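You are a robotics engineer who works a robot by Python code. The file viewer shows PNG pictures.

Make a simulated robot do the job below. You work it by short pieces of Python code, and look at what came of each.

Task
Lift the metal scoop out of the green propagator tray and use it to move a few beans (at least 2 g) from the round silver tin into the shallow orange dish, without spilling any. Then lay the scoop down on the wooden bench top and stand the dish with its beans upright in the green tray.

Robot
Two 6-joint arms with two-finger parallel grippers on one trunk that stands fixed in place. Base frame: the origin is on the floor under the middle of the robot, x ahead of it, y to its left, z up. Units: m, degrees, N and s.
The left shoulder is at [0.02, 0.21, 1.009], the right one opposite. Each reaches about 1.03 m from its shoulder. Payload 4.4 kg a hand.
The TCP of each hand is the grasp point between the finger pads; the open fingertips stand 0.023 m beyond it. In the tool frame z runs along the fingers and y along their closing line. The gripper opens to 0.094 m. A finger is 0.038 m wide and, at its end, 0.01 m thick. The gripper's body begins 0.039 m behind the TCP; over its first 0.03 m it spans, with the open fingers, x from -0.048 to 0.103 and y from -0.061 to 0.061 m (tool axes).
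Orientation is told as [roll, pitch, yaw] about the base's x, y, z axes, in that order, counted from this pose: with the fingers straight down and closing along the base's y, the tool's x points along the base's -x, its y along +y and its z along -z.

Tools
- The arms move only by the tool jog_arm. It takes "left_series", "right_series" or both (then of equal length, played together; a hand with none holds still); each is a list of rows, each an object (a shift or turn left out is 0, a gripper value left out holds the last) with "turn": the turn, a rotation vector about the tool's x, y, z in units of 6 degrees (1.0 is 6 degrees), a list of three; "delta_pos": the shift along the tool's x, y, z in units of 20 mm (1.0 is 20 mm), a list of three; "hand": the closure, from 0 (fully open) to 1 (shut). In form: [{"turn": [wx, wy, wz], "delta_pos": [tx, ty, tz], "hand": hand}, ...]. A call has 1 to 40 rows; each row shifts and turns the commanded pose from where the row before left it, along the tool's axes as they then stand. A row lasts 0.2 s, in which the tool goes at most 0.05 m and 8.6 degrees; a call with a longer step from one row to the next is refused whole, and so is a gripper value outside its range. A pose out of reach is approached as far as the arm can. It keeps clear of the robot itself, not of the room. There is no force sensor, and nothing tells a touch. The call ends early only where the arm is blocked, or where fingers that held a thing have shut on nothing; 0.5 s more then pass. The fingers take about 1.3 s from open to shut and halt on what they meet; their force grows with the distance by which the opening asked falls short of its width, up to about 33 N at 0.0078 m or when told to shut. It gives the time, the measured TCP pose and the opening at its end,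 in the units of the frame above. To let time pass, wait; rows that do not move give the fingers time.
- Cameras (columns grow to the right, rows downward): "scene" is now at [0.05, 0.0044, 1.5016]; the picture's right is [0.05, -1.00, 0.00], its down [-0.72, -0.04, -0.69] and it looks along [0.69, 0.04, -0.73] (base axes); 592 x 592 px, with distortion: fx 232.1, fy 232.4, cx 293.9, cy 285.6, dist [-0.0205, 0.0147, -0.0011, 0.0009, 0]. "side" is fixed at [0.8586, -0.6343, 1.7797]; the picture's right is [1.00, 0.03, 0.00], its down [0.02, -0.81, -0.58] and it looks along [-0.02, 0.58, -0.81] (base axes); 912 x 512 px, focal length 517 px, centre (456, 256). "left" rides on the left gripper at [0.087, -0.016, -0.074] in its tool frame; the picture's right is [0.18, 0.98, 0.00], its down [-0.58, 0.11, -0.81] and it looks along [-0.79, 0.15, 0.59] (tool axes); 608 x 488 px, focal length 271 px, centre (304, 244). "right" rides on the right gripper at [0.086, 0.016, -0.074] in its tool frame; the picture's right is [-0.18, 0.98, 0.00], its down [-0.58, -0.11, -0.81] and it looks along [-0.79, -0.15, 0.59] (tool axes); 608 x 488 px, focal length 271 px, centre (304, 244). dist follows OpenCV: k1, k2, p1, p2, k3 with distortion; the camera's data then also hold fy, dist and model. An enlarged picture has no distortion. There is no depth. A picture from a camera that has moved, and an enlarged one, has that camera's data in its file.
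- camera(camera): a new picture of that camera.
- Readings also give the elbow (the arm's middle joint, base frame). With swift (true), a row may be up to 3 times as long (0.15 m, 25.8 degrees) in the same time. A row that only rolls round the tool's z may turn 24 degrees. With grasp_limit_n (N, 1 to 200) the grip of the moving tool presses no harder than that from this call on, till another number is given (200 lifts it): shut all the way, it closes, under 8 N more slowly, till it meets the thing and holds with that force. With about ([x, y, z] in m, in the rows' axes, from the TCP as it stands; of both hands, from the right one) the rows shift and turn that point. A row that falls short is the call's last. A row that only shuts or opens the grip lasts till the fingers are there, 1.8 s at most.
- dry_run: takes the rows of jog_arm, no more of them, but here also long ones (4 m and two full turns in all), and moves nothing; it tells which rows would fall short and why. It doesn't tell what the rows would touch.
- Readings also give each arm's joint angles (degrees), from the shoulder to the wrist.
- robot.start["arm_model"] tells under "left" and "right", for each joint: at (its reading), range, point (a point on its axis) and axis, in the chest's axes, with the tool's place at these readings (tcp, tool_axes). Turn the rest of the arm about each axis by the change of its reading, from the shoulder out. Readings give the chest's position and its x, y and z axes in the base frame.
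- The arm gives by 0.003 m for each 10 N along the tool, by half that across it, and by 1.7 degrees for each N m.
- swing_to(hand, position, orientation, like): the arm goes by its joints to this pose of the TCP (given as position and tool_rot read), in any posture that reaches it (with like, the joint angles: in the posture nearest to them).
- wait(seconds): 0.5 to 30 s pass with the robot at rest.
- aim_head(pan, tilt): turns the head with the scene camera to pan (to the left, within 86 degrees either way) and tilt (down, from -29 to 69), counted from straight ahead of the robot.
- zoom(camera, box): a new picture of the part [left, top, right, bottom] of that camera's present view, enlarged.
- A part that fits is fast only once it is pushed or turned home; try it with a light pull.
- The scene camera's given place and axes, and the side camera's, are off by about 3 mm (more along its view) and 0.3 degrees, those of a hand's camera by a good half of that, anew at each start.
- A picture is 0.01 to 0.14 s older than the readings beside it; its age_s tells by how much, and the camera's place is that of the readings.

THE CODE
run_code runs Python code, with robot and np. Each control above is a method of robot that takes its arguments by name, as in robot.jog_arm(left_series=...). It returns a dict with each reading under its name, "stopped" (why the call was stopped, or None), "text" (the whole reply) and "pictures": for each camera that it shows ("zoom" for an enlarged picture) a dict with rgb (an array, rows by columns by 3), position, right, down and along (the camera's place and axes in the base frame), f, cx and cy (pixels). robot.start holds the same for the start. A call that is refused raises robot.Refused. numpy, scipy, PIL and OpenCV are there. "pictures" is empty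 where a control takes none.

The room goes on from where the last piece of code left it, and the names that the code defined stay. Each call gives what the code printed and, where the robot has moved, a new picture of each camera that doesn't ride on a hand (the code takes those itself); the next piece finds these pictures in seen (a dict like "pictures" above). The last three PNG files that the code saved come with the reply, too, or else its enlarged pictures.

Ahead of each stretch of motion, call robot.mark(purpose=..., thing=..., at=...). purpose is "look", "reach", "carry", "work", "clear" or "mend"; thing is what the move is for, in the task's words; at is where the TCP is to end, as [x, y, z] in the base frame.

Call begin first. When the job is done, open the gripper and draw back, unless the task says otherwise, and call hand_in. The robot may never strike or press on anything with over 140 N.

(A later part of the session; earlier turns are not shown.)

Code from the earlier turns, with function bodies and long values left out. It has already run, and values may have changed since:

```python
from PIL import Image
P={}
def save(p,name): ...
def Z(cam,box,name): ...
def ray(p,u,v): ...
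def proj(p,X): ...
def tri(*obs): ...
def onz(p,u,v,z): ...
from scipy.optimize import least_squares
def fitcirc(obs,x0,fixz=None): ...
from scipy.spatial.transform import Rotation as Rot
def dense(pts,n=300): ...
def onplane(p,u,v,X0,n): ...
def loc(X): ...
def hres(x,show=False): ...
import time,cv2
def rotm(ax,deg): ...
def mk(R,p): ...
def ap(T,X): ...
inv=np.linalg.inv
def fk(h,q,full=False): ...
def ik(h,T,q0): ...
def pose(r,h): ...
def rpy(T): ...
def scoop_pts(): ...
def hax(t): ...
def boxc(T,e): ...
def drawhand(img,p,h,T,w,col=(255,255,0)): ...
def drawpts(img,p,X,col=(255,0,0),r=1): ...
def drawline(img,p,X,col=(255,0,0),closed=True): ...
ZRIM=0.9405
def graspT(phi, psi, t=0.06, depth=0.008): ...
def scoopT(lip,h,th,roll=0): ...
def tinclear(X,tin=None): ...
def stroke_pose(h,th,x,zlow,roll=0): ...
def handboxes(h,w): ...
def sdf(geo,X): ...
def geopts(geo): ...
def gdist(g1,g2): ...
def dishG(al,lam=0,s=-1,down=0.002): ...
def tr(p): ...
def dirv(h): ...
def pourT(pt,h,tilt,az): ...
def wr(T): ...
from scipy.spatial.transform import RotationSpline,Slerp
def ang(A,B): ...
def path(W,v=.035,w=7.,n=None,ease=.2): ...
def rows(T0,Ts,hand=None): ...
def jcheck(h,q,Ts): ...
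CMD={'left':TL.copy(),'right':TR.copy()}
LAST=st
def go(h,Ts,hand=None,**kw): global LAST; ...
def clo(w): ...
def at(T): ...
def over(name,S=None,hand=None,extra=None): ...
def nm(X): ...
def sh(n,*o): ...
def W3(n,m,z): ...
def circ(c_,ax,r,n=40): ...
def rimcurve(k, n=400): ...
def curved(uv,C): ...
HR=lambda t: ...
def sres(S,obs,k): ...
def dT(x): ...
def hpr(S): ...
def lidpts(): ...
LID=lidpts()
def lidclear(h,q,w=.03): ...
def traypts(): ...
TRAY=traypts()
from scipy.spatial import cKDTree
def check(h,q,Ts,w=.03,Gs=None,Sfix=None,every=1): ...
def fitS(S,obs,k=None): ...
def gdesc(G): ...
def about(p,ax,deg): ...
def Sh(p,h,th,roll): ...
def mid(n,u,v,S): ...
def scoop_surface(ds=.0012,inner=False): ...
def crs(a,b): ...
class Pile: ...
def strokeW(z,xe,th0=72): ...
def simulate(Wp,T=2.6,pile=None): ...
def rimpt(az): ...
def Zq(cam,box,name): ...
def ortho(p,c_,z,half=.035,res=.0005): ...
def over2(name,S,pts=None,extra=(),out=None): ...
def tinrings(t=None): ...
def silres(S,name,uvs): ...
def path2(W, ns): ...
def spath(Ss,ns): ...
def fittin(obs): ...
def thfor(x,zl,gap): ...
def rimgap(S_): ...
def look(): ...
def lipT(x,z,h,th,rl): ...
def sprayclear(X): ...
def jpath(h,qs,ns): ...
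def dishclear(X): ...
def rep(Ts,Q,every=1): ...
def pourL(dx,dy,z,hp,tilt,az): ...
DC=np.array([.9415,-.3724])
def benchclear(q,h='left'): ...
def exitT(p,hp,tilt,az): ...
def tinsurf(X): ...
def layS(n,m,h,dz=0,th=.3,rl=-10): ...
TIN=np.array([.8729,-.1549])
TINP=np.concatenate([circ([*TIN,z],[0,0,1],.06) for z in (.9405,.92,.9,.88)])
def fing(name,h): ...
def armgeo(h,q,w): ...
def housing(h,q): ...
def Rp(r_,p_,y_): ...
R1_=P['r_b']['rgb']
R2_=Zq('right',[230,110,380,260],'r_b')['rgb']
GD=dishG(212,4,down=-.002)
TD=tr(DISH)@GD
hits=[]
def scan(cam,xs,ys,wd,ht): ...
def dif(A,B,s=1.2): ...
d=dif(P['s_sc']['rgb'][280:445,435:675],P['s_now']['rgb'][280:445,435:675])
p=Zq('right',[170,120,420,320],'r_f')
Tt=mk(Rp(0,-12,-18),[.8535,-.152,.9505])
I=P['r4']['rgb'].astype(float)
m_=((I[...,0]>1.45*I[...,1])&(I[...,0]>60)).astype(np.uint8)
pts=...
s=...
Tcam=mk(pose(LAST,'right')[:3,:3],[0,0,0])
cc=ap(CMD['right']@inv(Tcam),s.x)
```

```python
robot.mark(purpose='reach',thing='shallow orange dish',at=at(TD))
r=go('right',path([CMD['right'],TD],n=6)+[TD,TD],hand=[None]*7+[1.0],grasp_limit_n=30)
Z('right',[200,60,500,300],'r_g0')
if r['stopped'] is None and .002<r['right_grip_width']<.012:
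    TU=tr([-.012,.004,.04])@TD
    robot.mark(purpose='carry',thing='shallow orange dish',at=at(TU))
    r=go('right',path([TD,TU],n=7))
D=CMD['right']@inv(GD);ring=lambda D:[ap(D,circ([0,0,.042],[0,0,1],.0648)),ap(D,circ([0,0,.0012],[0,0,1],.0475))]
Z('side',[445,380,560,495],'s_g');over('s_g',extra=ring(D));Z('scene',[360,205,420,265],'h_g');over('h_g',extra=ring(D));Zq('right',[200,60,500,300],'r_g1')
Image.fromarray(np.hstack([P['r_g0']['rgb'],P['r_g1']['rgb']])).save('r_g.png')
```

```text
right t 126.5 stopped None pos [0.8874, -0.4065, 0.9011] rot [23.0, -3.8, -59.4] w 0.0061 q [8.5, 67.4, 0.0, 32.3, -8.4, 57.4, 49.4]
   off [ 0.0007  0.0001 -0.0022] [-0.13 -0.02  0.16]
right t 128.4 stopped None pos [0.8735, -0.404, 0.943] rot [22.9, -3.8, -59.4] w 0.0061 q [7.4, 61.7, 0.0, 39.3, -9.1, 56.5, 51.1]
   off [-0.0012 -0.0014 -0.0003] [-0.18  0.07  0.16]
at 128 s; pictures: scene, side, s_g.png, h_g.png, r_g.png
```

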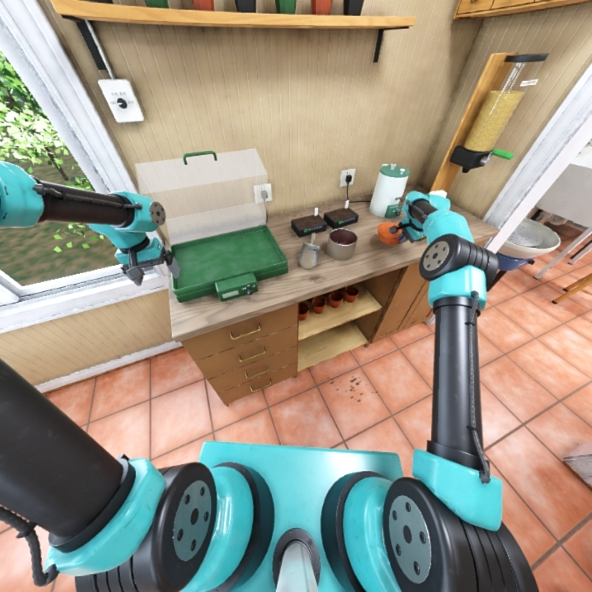

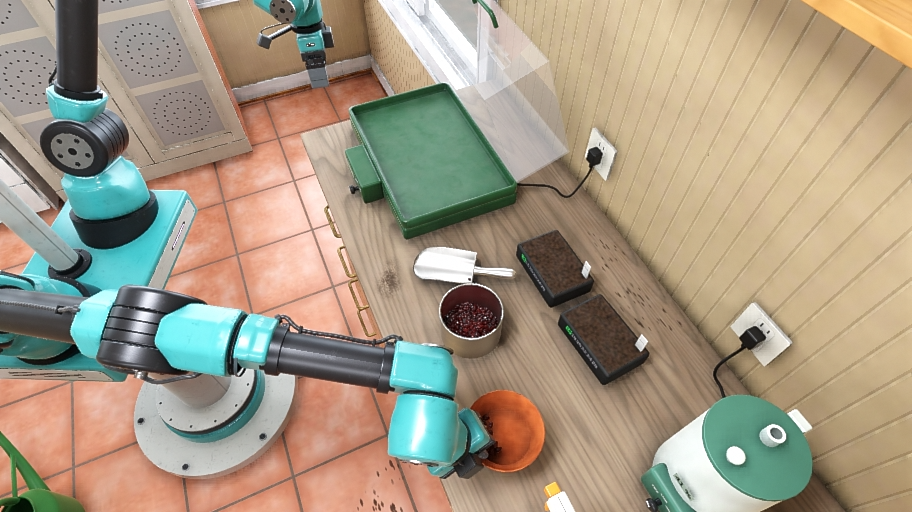

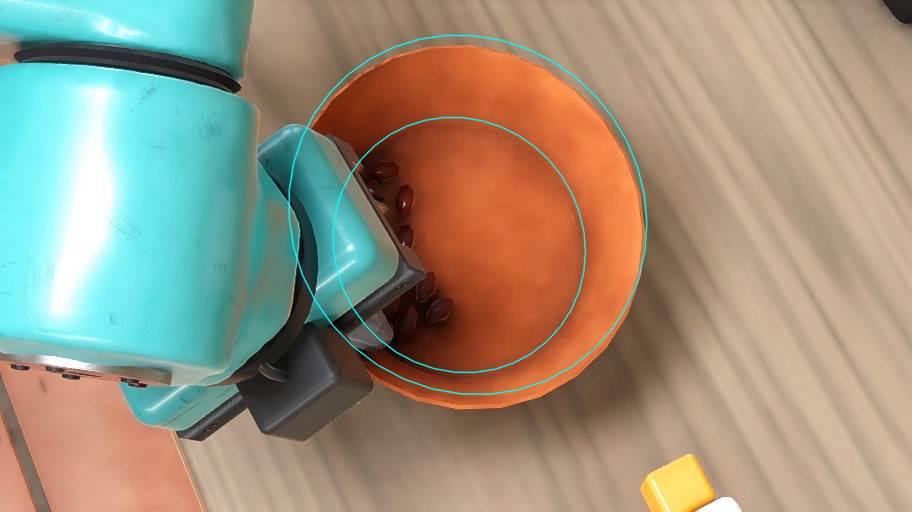

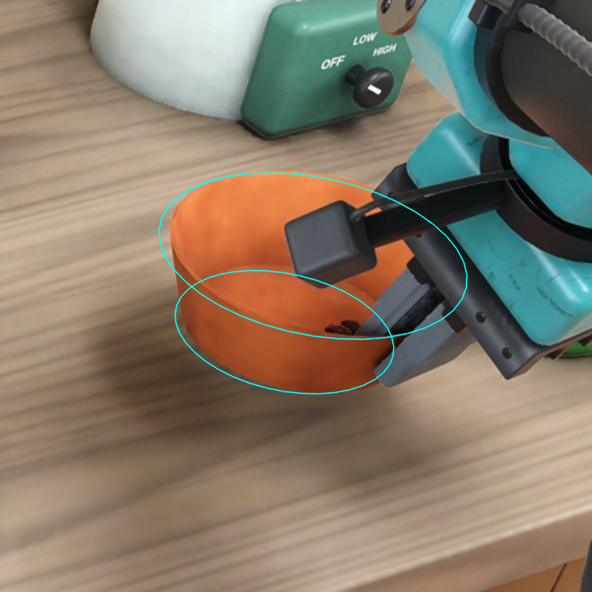

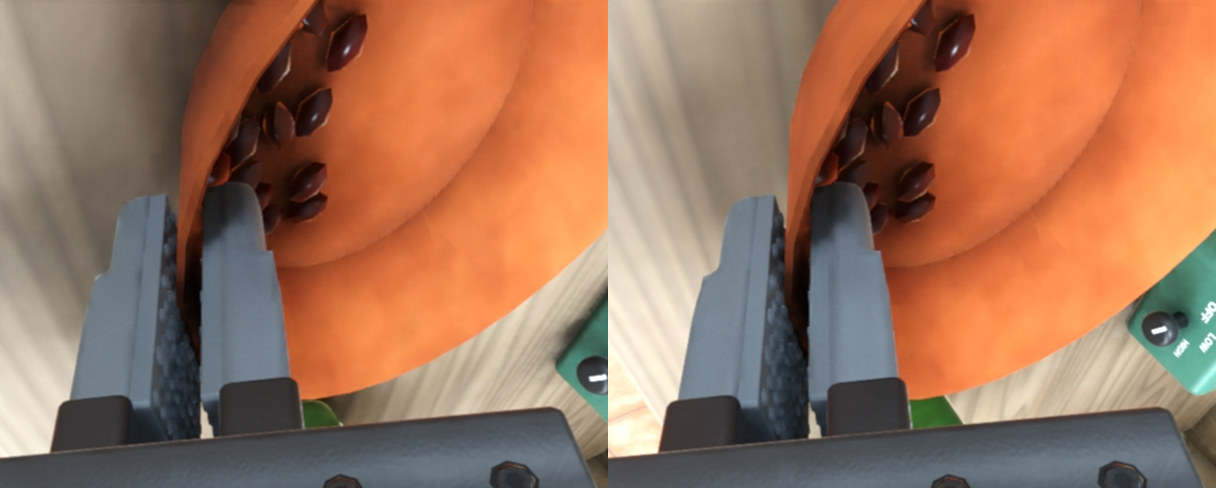

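```python
def fitD(D,obs):
    def res(x):
        D_=D@dT(np.r_[x,0]);return np.array([1000*(np.linalg.norm(onplane(p,*uv,ap(D_,[0,0,.042]),D_[:3,2])-ap(D_,[0,0,.042]))-.0646) for p,pts in obs for uv in pts])
    s=least_squares(res,np.zeros(5),x_scale=.01);print('dish fit',(s.x[:3]*1000).round(1),np.degrees(s.x[3:]).round(1),np.abs(s.fun).max().round(2));return D@dT(np.r_[s.x,0])
Do=fitD(D,[('s_g',[(318,120),(370,69),(455,45),(530,62),(600,116),(635,180),(642,245),(625,315),(570,380),(480,409),(400,394)]),('h_g',[(170,235),(185,197),(230,177),(280,172),(330,178),(370,189),(180,270),(215,302),(260,324),(320,338),(355,341)])])
GD=inv(Do)@CMD['right'];ZT=.9016
def DT(p,yaw): return mk(rotm([0,0,1],yaw),p)
DF_=DT(W3(.805,.13,ZT-.0012),12)
Ws=[Do,DT([.885,-.29,.966],2),DT([.83,-.12,.98],6),DT(W3(.785,.22,.966),11),tr([0,0,.035])@DF_,tr([0,0,.008])@DF_]
Ts=[x@GD for x in path(Ws,v=.026)];Q=jcheck('right',LAST['right_joint angles'],Ts)
DP=np.concatenate([circ([0,0,z],[0,0,1],r_) for z,r_ in [(0,.015),(0,.03),(0,.048),(.02,.056),(.042,.065)]])
OB=cKDTree(np.r_[TINP,TRAY,LID]);gL=armgeo('left',LAST['left_joint angles'],.094)
c1=min(OB.query(ap(T@inv(GD),DP))[0].min() for T in Ts);c2=min(lidclear('right',q) for q in Q);c3=min(sdf(armgeo('right',q,.03),np.r_[TINP,TRAY]).min() for q in Q);c4=min(gdist(armgeo('right',q,.03),gL) for q in Q)
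txt=robot.dry_run(right_series=rows(CMD['right'],Ts))['text'];print(txt,c1,c2,c3,c4)
assert 'every row' in txt and c1>.02 and c2>.04 and c3>.02 and c4>.05
robot.mark(purpose='carry',thing='shallow orange dish',at=at(DF_@GD))
r=go('right',Ts)
D=CMD['right']@inv(GD)
Z('side',[370,105,480,215],'s_g');Z('scene',[200,215,275,290],'h_g');Z('right',[200,60,500,300],'r_g1');
```

```text
dish fit [ 0.  -4.  -0.6] [ 0.2 -0.8] 1.21
right n 34 err 0.0001 min [-36.  44.   0.  39. -26.  39.  51.] max [ 7. 63.  0. 79. -9. 56. 98.] step [2. 2. 0. 4. 1. 2. 2.]
every row is in reach 0.029734742402374646 0.12510123026357745 0.034687136302913854 0.12554911761632578
right t 135.5 stopped None pos [0.7307, 0.1949, 0.9515] rot [21.8, -3.3, -47.4] w 0.0061 q [-35.0, 63.3, 0.0, 69.5, -25.9, 38.9, 97.7]
   off [-0.0027 -0.0018 -0.0022] [-0.21  0.39  0.09]
at 136 s; pictures: scene, side, s_g.png, h_g.png, r_g1.png
```

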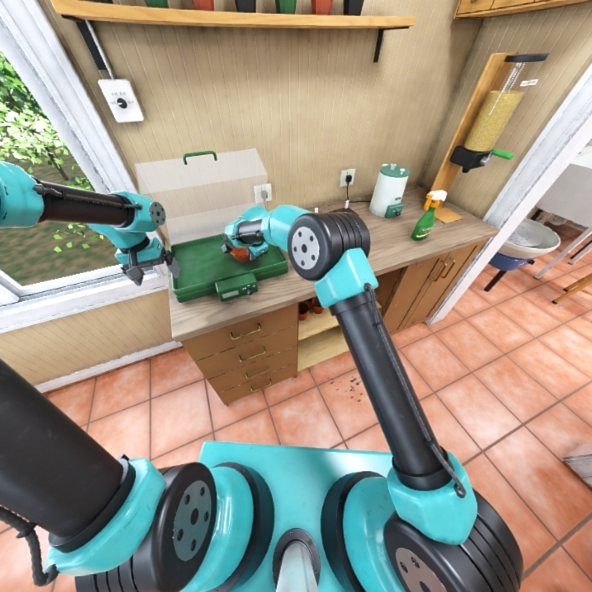

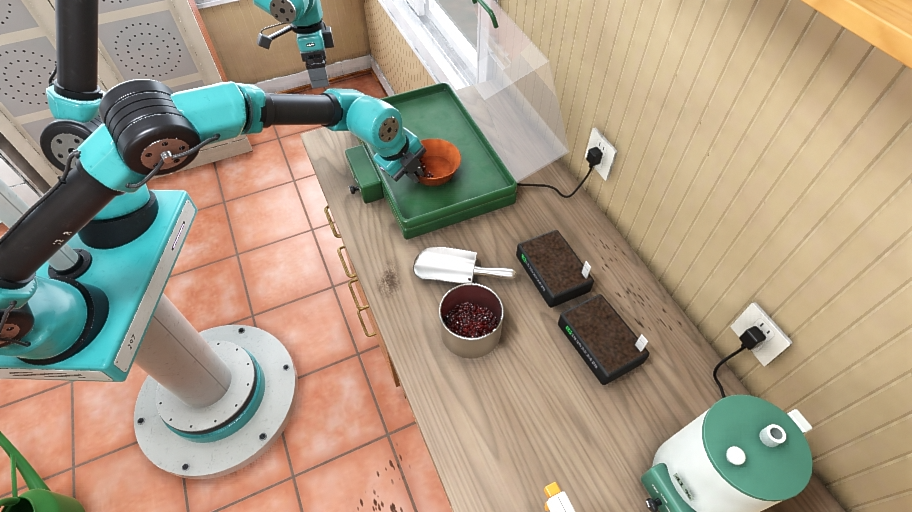

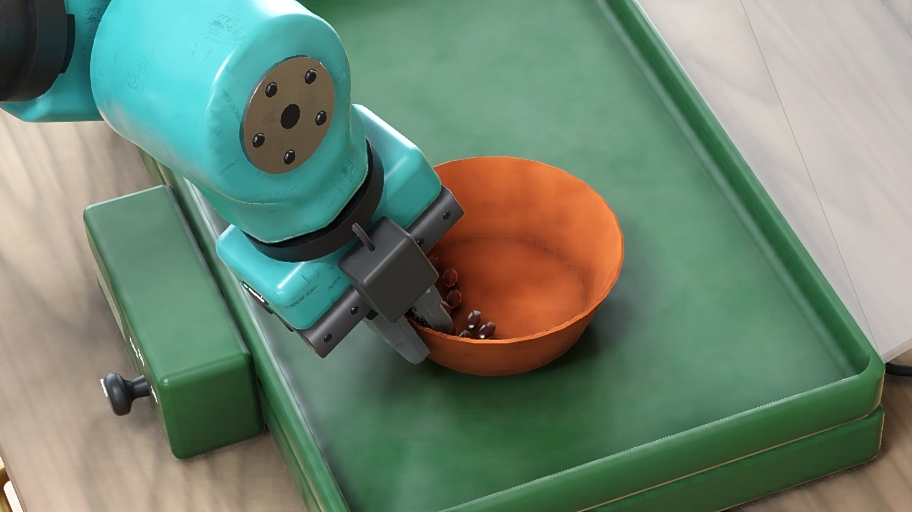

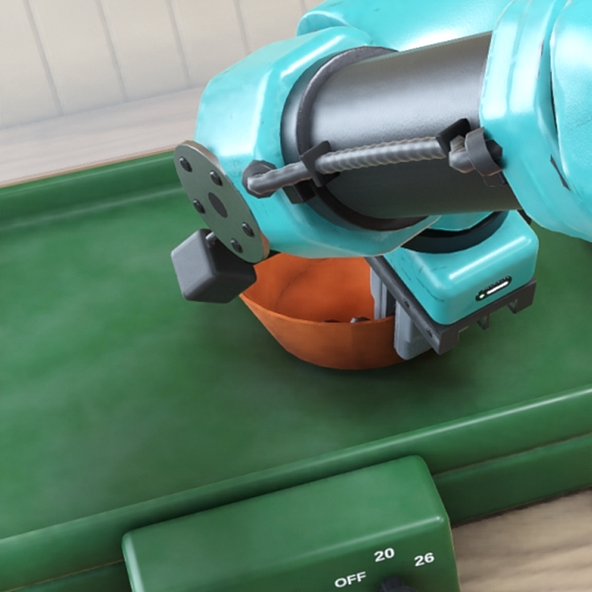

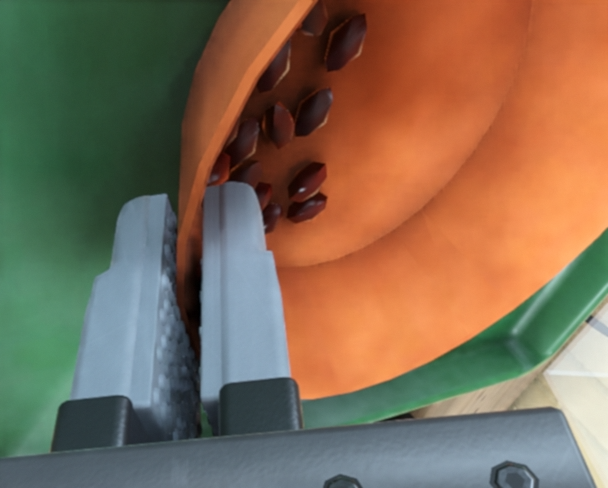

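```python
x,e=fitcirc([('s_g',[(440,164),(495,156),(555,167),(605,200),(624,250),(605,297),(560,329),(490,343),(440,335)]),('h_g',[(243,295),(270,312),(310,322),(350,324),(385,320)])],[.78,.24,.95,.0646])
print(x,e,'expected',ap(D,[0,0,.042]));gap=x[2]-.0408-ZT;print('gap',gap);assert .002<gap<.012
Td=tr([0,0,-gap-.0003])@CMD['right']
robot.mark(purpose='carry',thing='shallow orange dish',at=at(Td))
r=go('right',path([CMD['right'],Td],n=5))
assert r['stopped'] is None
Zq('right',[200,60,500,300],'r_g0')
robot.mark(purpose='clear',thing='shallow orange dish',at=at(Td))
r=go('right',[Td],hand=clo(.024))
Zq('right',[200,60,500,300],'r_g1');Image.fromarray(np.hstack([P['r_g0']['rgb'],P['r_g1']['rgb']])).save('r_g.png');Z('side',[370,105,480,215],'s_g');
```

```text
[0.7785 0.2359 0.95   0.0653] 0.0009444900111936771 expected [0.7801 0.2375 0.9504]
gap 0.0076481774868770724
right t 136.7 stopped None pos [0.7321, 0.197, 0.9463] rot [22.4, -3.6, -47.4] w 0.0061 q [-34.9, 63.4, 0.0, 70.3, -27.0, 37.7, 98.6]
   off [-0.0013  0.0003  0.0005] [-0.03 -0.26  0.12]
right t 137.3 stopped None pos [0.7326, 0.1955, 0.9436] rot [22.1, -3.4, -47.4] w 0.0242 q [-34.8, 63.8, 0.0, 69.9, -26.5, 38.0, 98.2]
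   off [-0.0008 -0.0012 -0.0022] [-0.08  0.1   0.11]
at 137 s; pictures: scene, side, r_g.png, s_g.png
```

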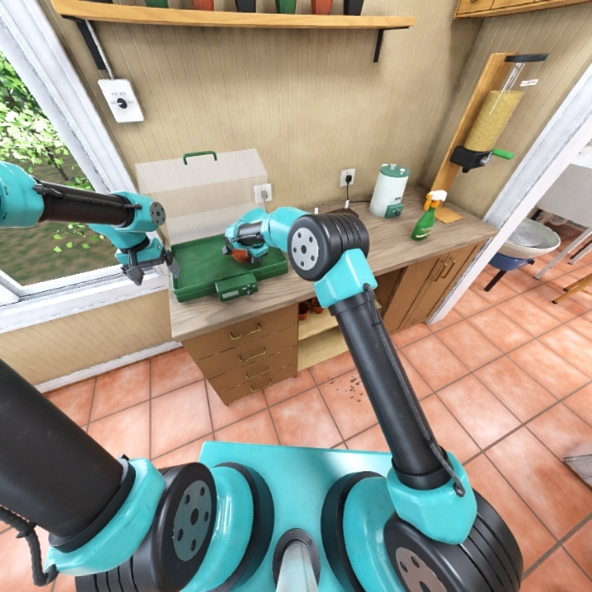

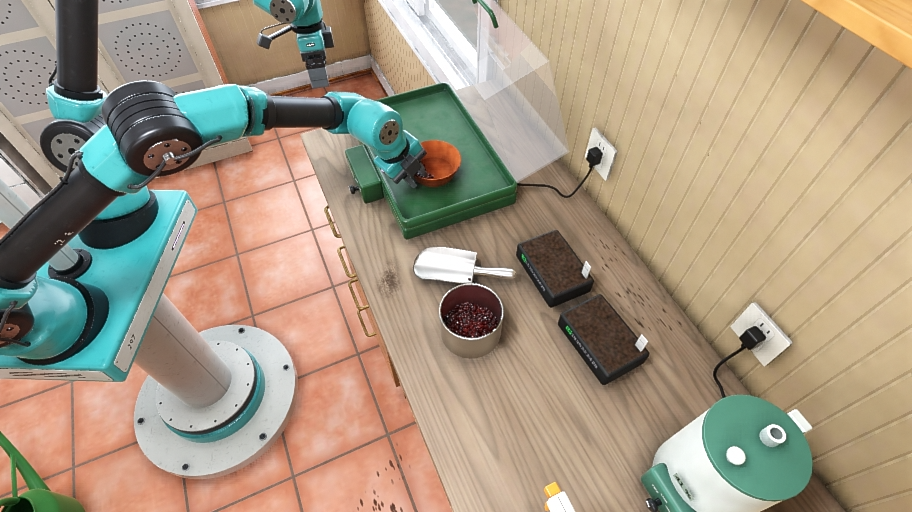

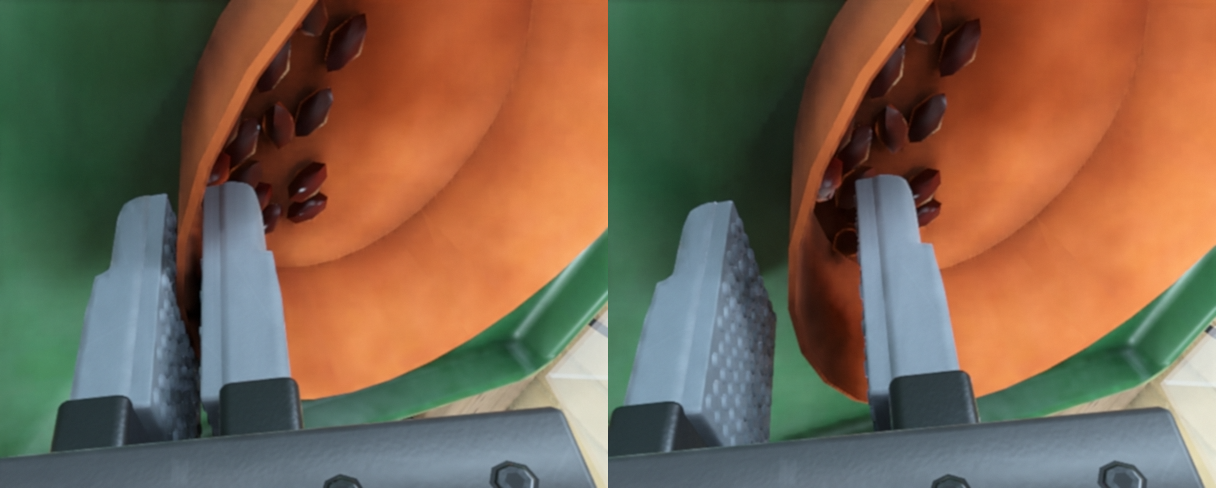

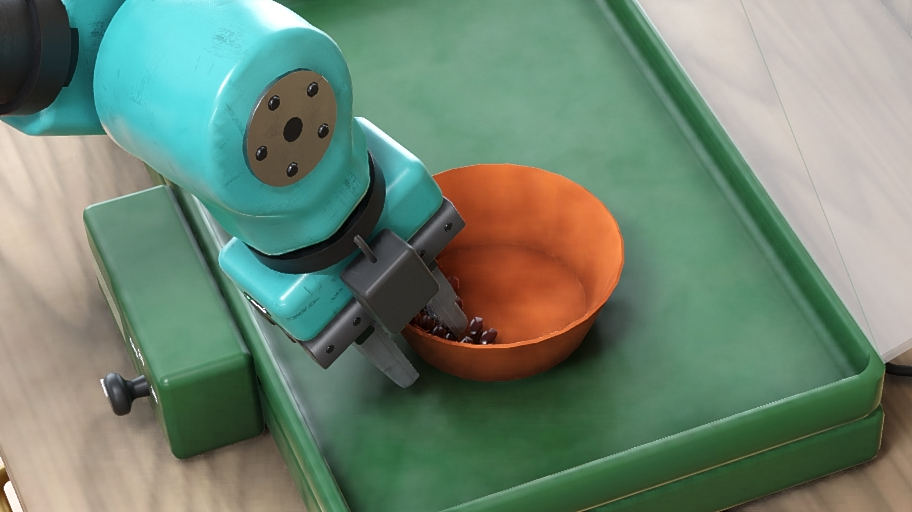

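```python
B1=CMD['right']@tr([0,0,-.05]);PR=mk(Rp(0,0,5),[.58,-.15,1.02]);B2=mk(Slerp([0,1],Rot.from_matrix([B1[:3,:3],PR[:3,:3]]))(.25).as_matrix(),[.66,.10,1.025])
Ts=path([CMD['right'],B1,B2,PR],v=.033);Q=jcheck('right',LAST['right_joint angles'],Ts)
hv=[None]*6+list(np.linspace(clo(.034),0,len(Ts)-6));Dn=CMD['right']@inv(GD)
c1=min(sdf(armgeo('right',q,.024 if h_ is None else .094*(1-h_)),np.r_[ap(Dn,DP),TRAY]).min() for q,h_ in zip(Q[1:],hv));print(c1);assert c1>.003
robot.mark(purpose='clear',thing='shallow orange dish',at=at(PR))
r=go('right',Ts,hand=hv,grasp_limit_n=200)
Z('side',[340,70,540,250],'s_fin');Z('scene',[160,195,370,310],'h_fin')
p=Zq('right',[190,140,430,290],'r_fin');Image.fromarray((255*(p['rgb']/255)**.7).astype(np.uint8)).save('r_fin.png')
hits=[];scan('side',range(100,700,170),(130,225,320,410),180,101);scan('scene',range(170,440,90),(180,270,360),100,100)
for h_ in hits: print(h_[:3])
```

```text
right n 17 err 0.0000 min [-36.  30.   0.  70. -26.  38.  31.] max [-19.  64.   0. 108. -20.  51.  98.] step [2. 4. 0. 5. 1. 1. 6.]
0.005066166466778778
right t 141.1 stopped None pos [0.5788, -0.1516, 1.0188] rot [-0.2, 0.1, 5.2] w 0.0938 q [-18.5, 29.9, 0.0, 108.3, -24.8, 51.3, 30.5]
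   off [-0.0012 -0.0016 -0.0012] [-0.21  0.08  0.2 ]
('side', array([0.737, 0.297, 0.864]), 430)
('side', array([0.75 , 0.297, 0.864]), 139)
('side', array([0.75 , 0.278, 0.864]), 305)
('side', array([0.731, 0.271, 0.864]), 153)
('side', array([0.739, 0.268, 0.864]), 134)
('side', array([0.765, 0.266, 0.864]), 94)
('side', array([0.744, 0.265, 0.864]), 31)
('side', array([0.746, 0.261, 0.864]), 56)
('side', array([0.75 , 0.26 , 0.864]), 9)
('side', array([0.772, 0.259, 0.864]), 97)
('side', array([0.753, 0.258, 0.864]), 48)
('side', array([0.762, 0.255, 0.864]), 10)
('side', array([ 0.87 , -0.037,  0.864]), 26)
('scene', array([0.829, 0.234, 0.864]), 96)
('scene', array([ 0.878, -0.041,  0.864]), 18)
at 141 s; pictures: scene, side, s_fin.png, h_fin.png, r_fin.png
```

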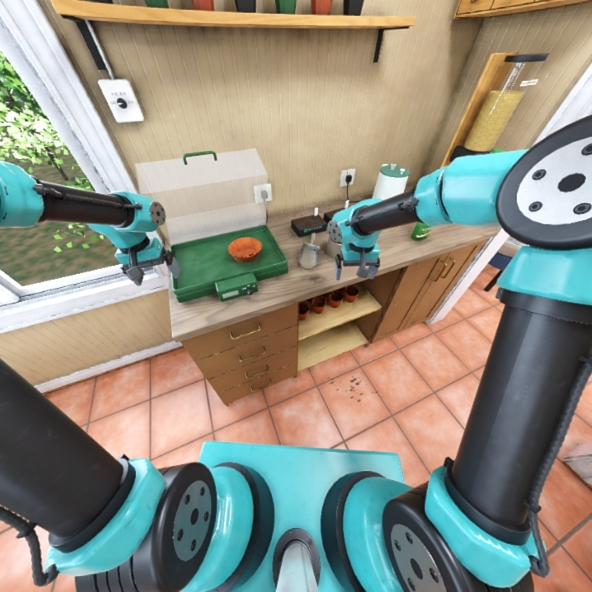

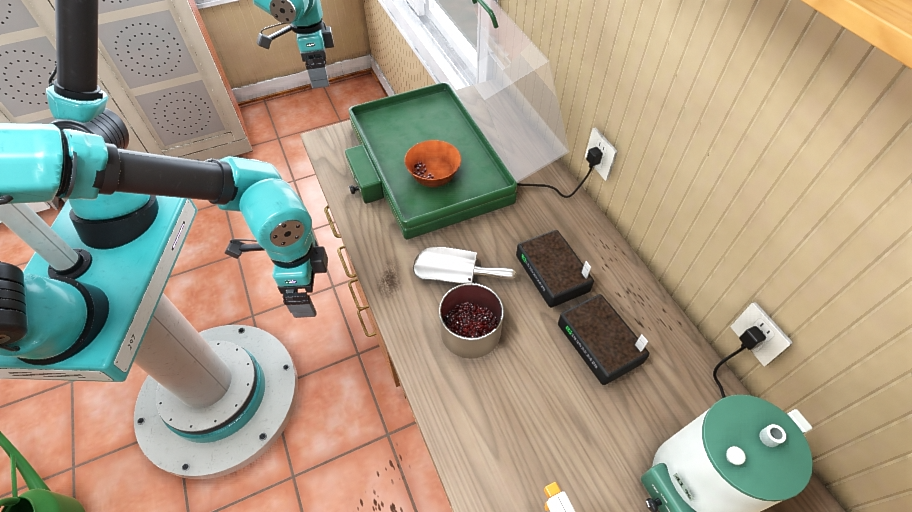

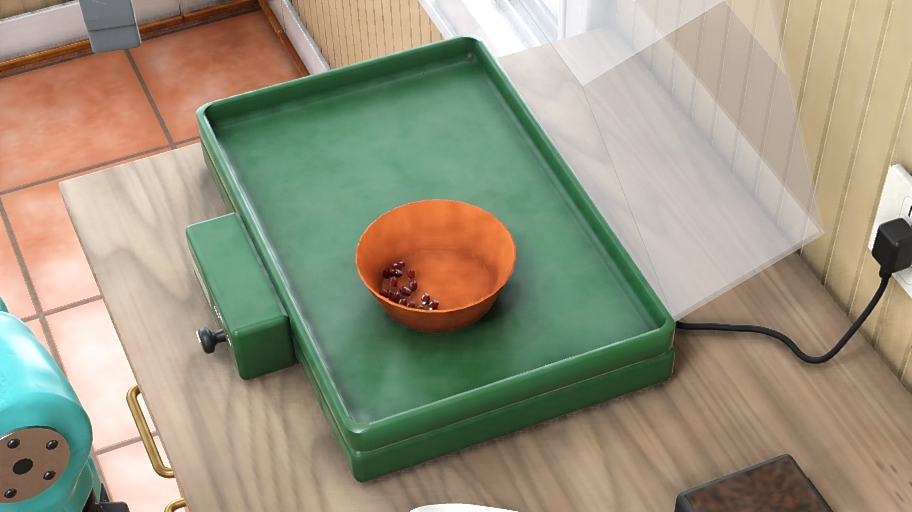

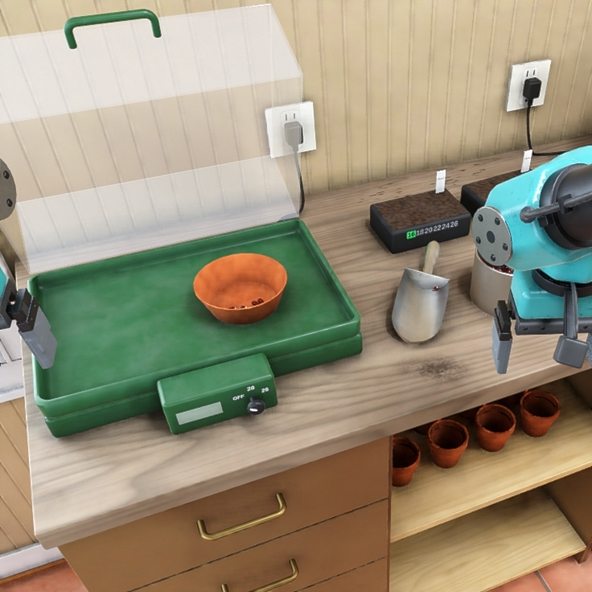

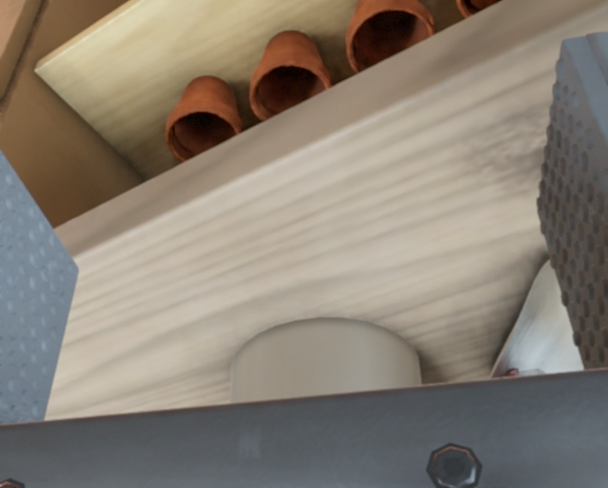

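Request:
hand_in()

```text
Handed in.
```

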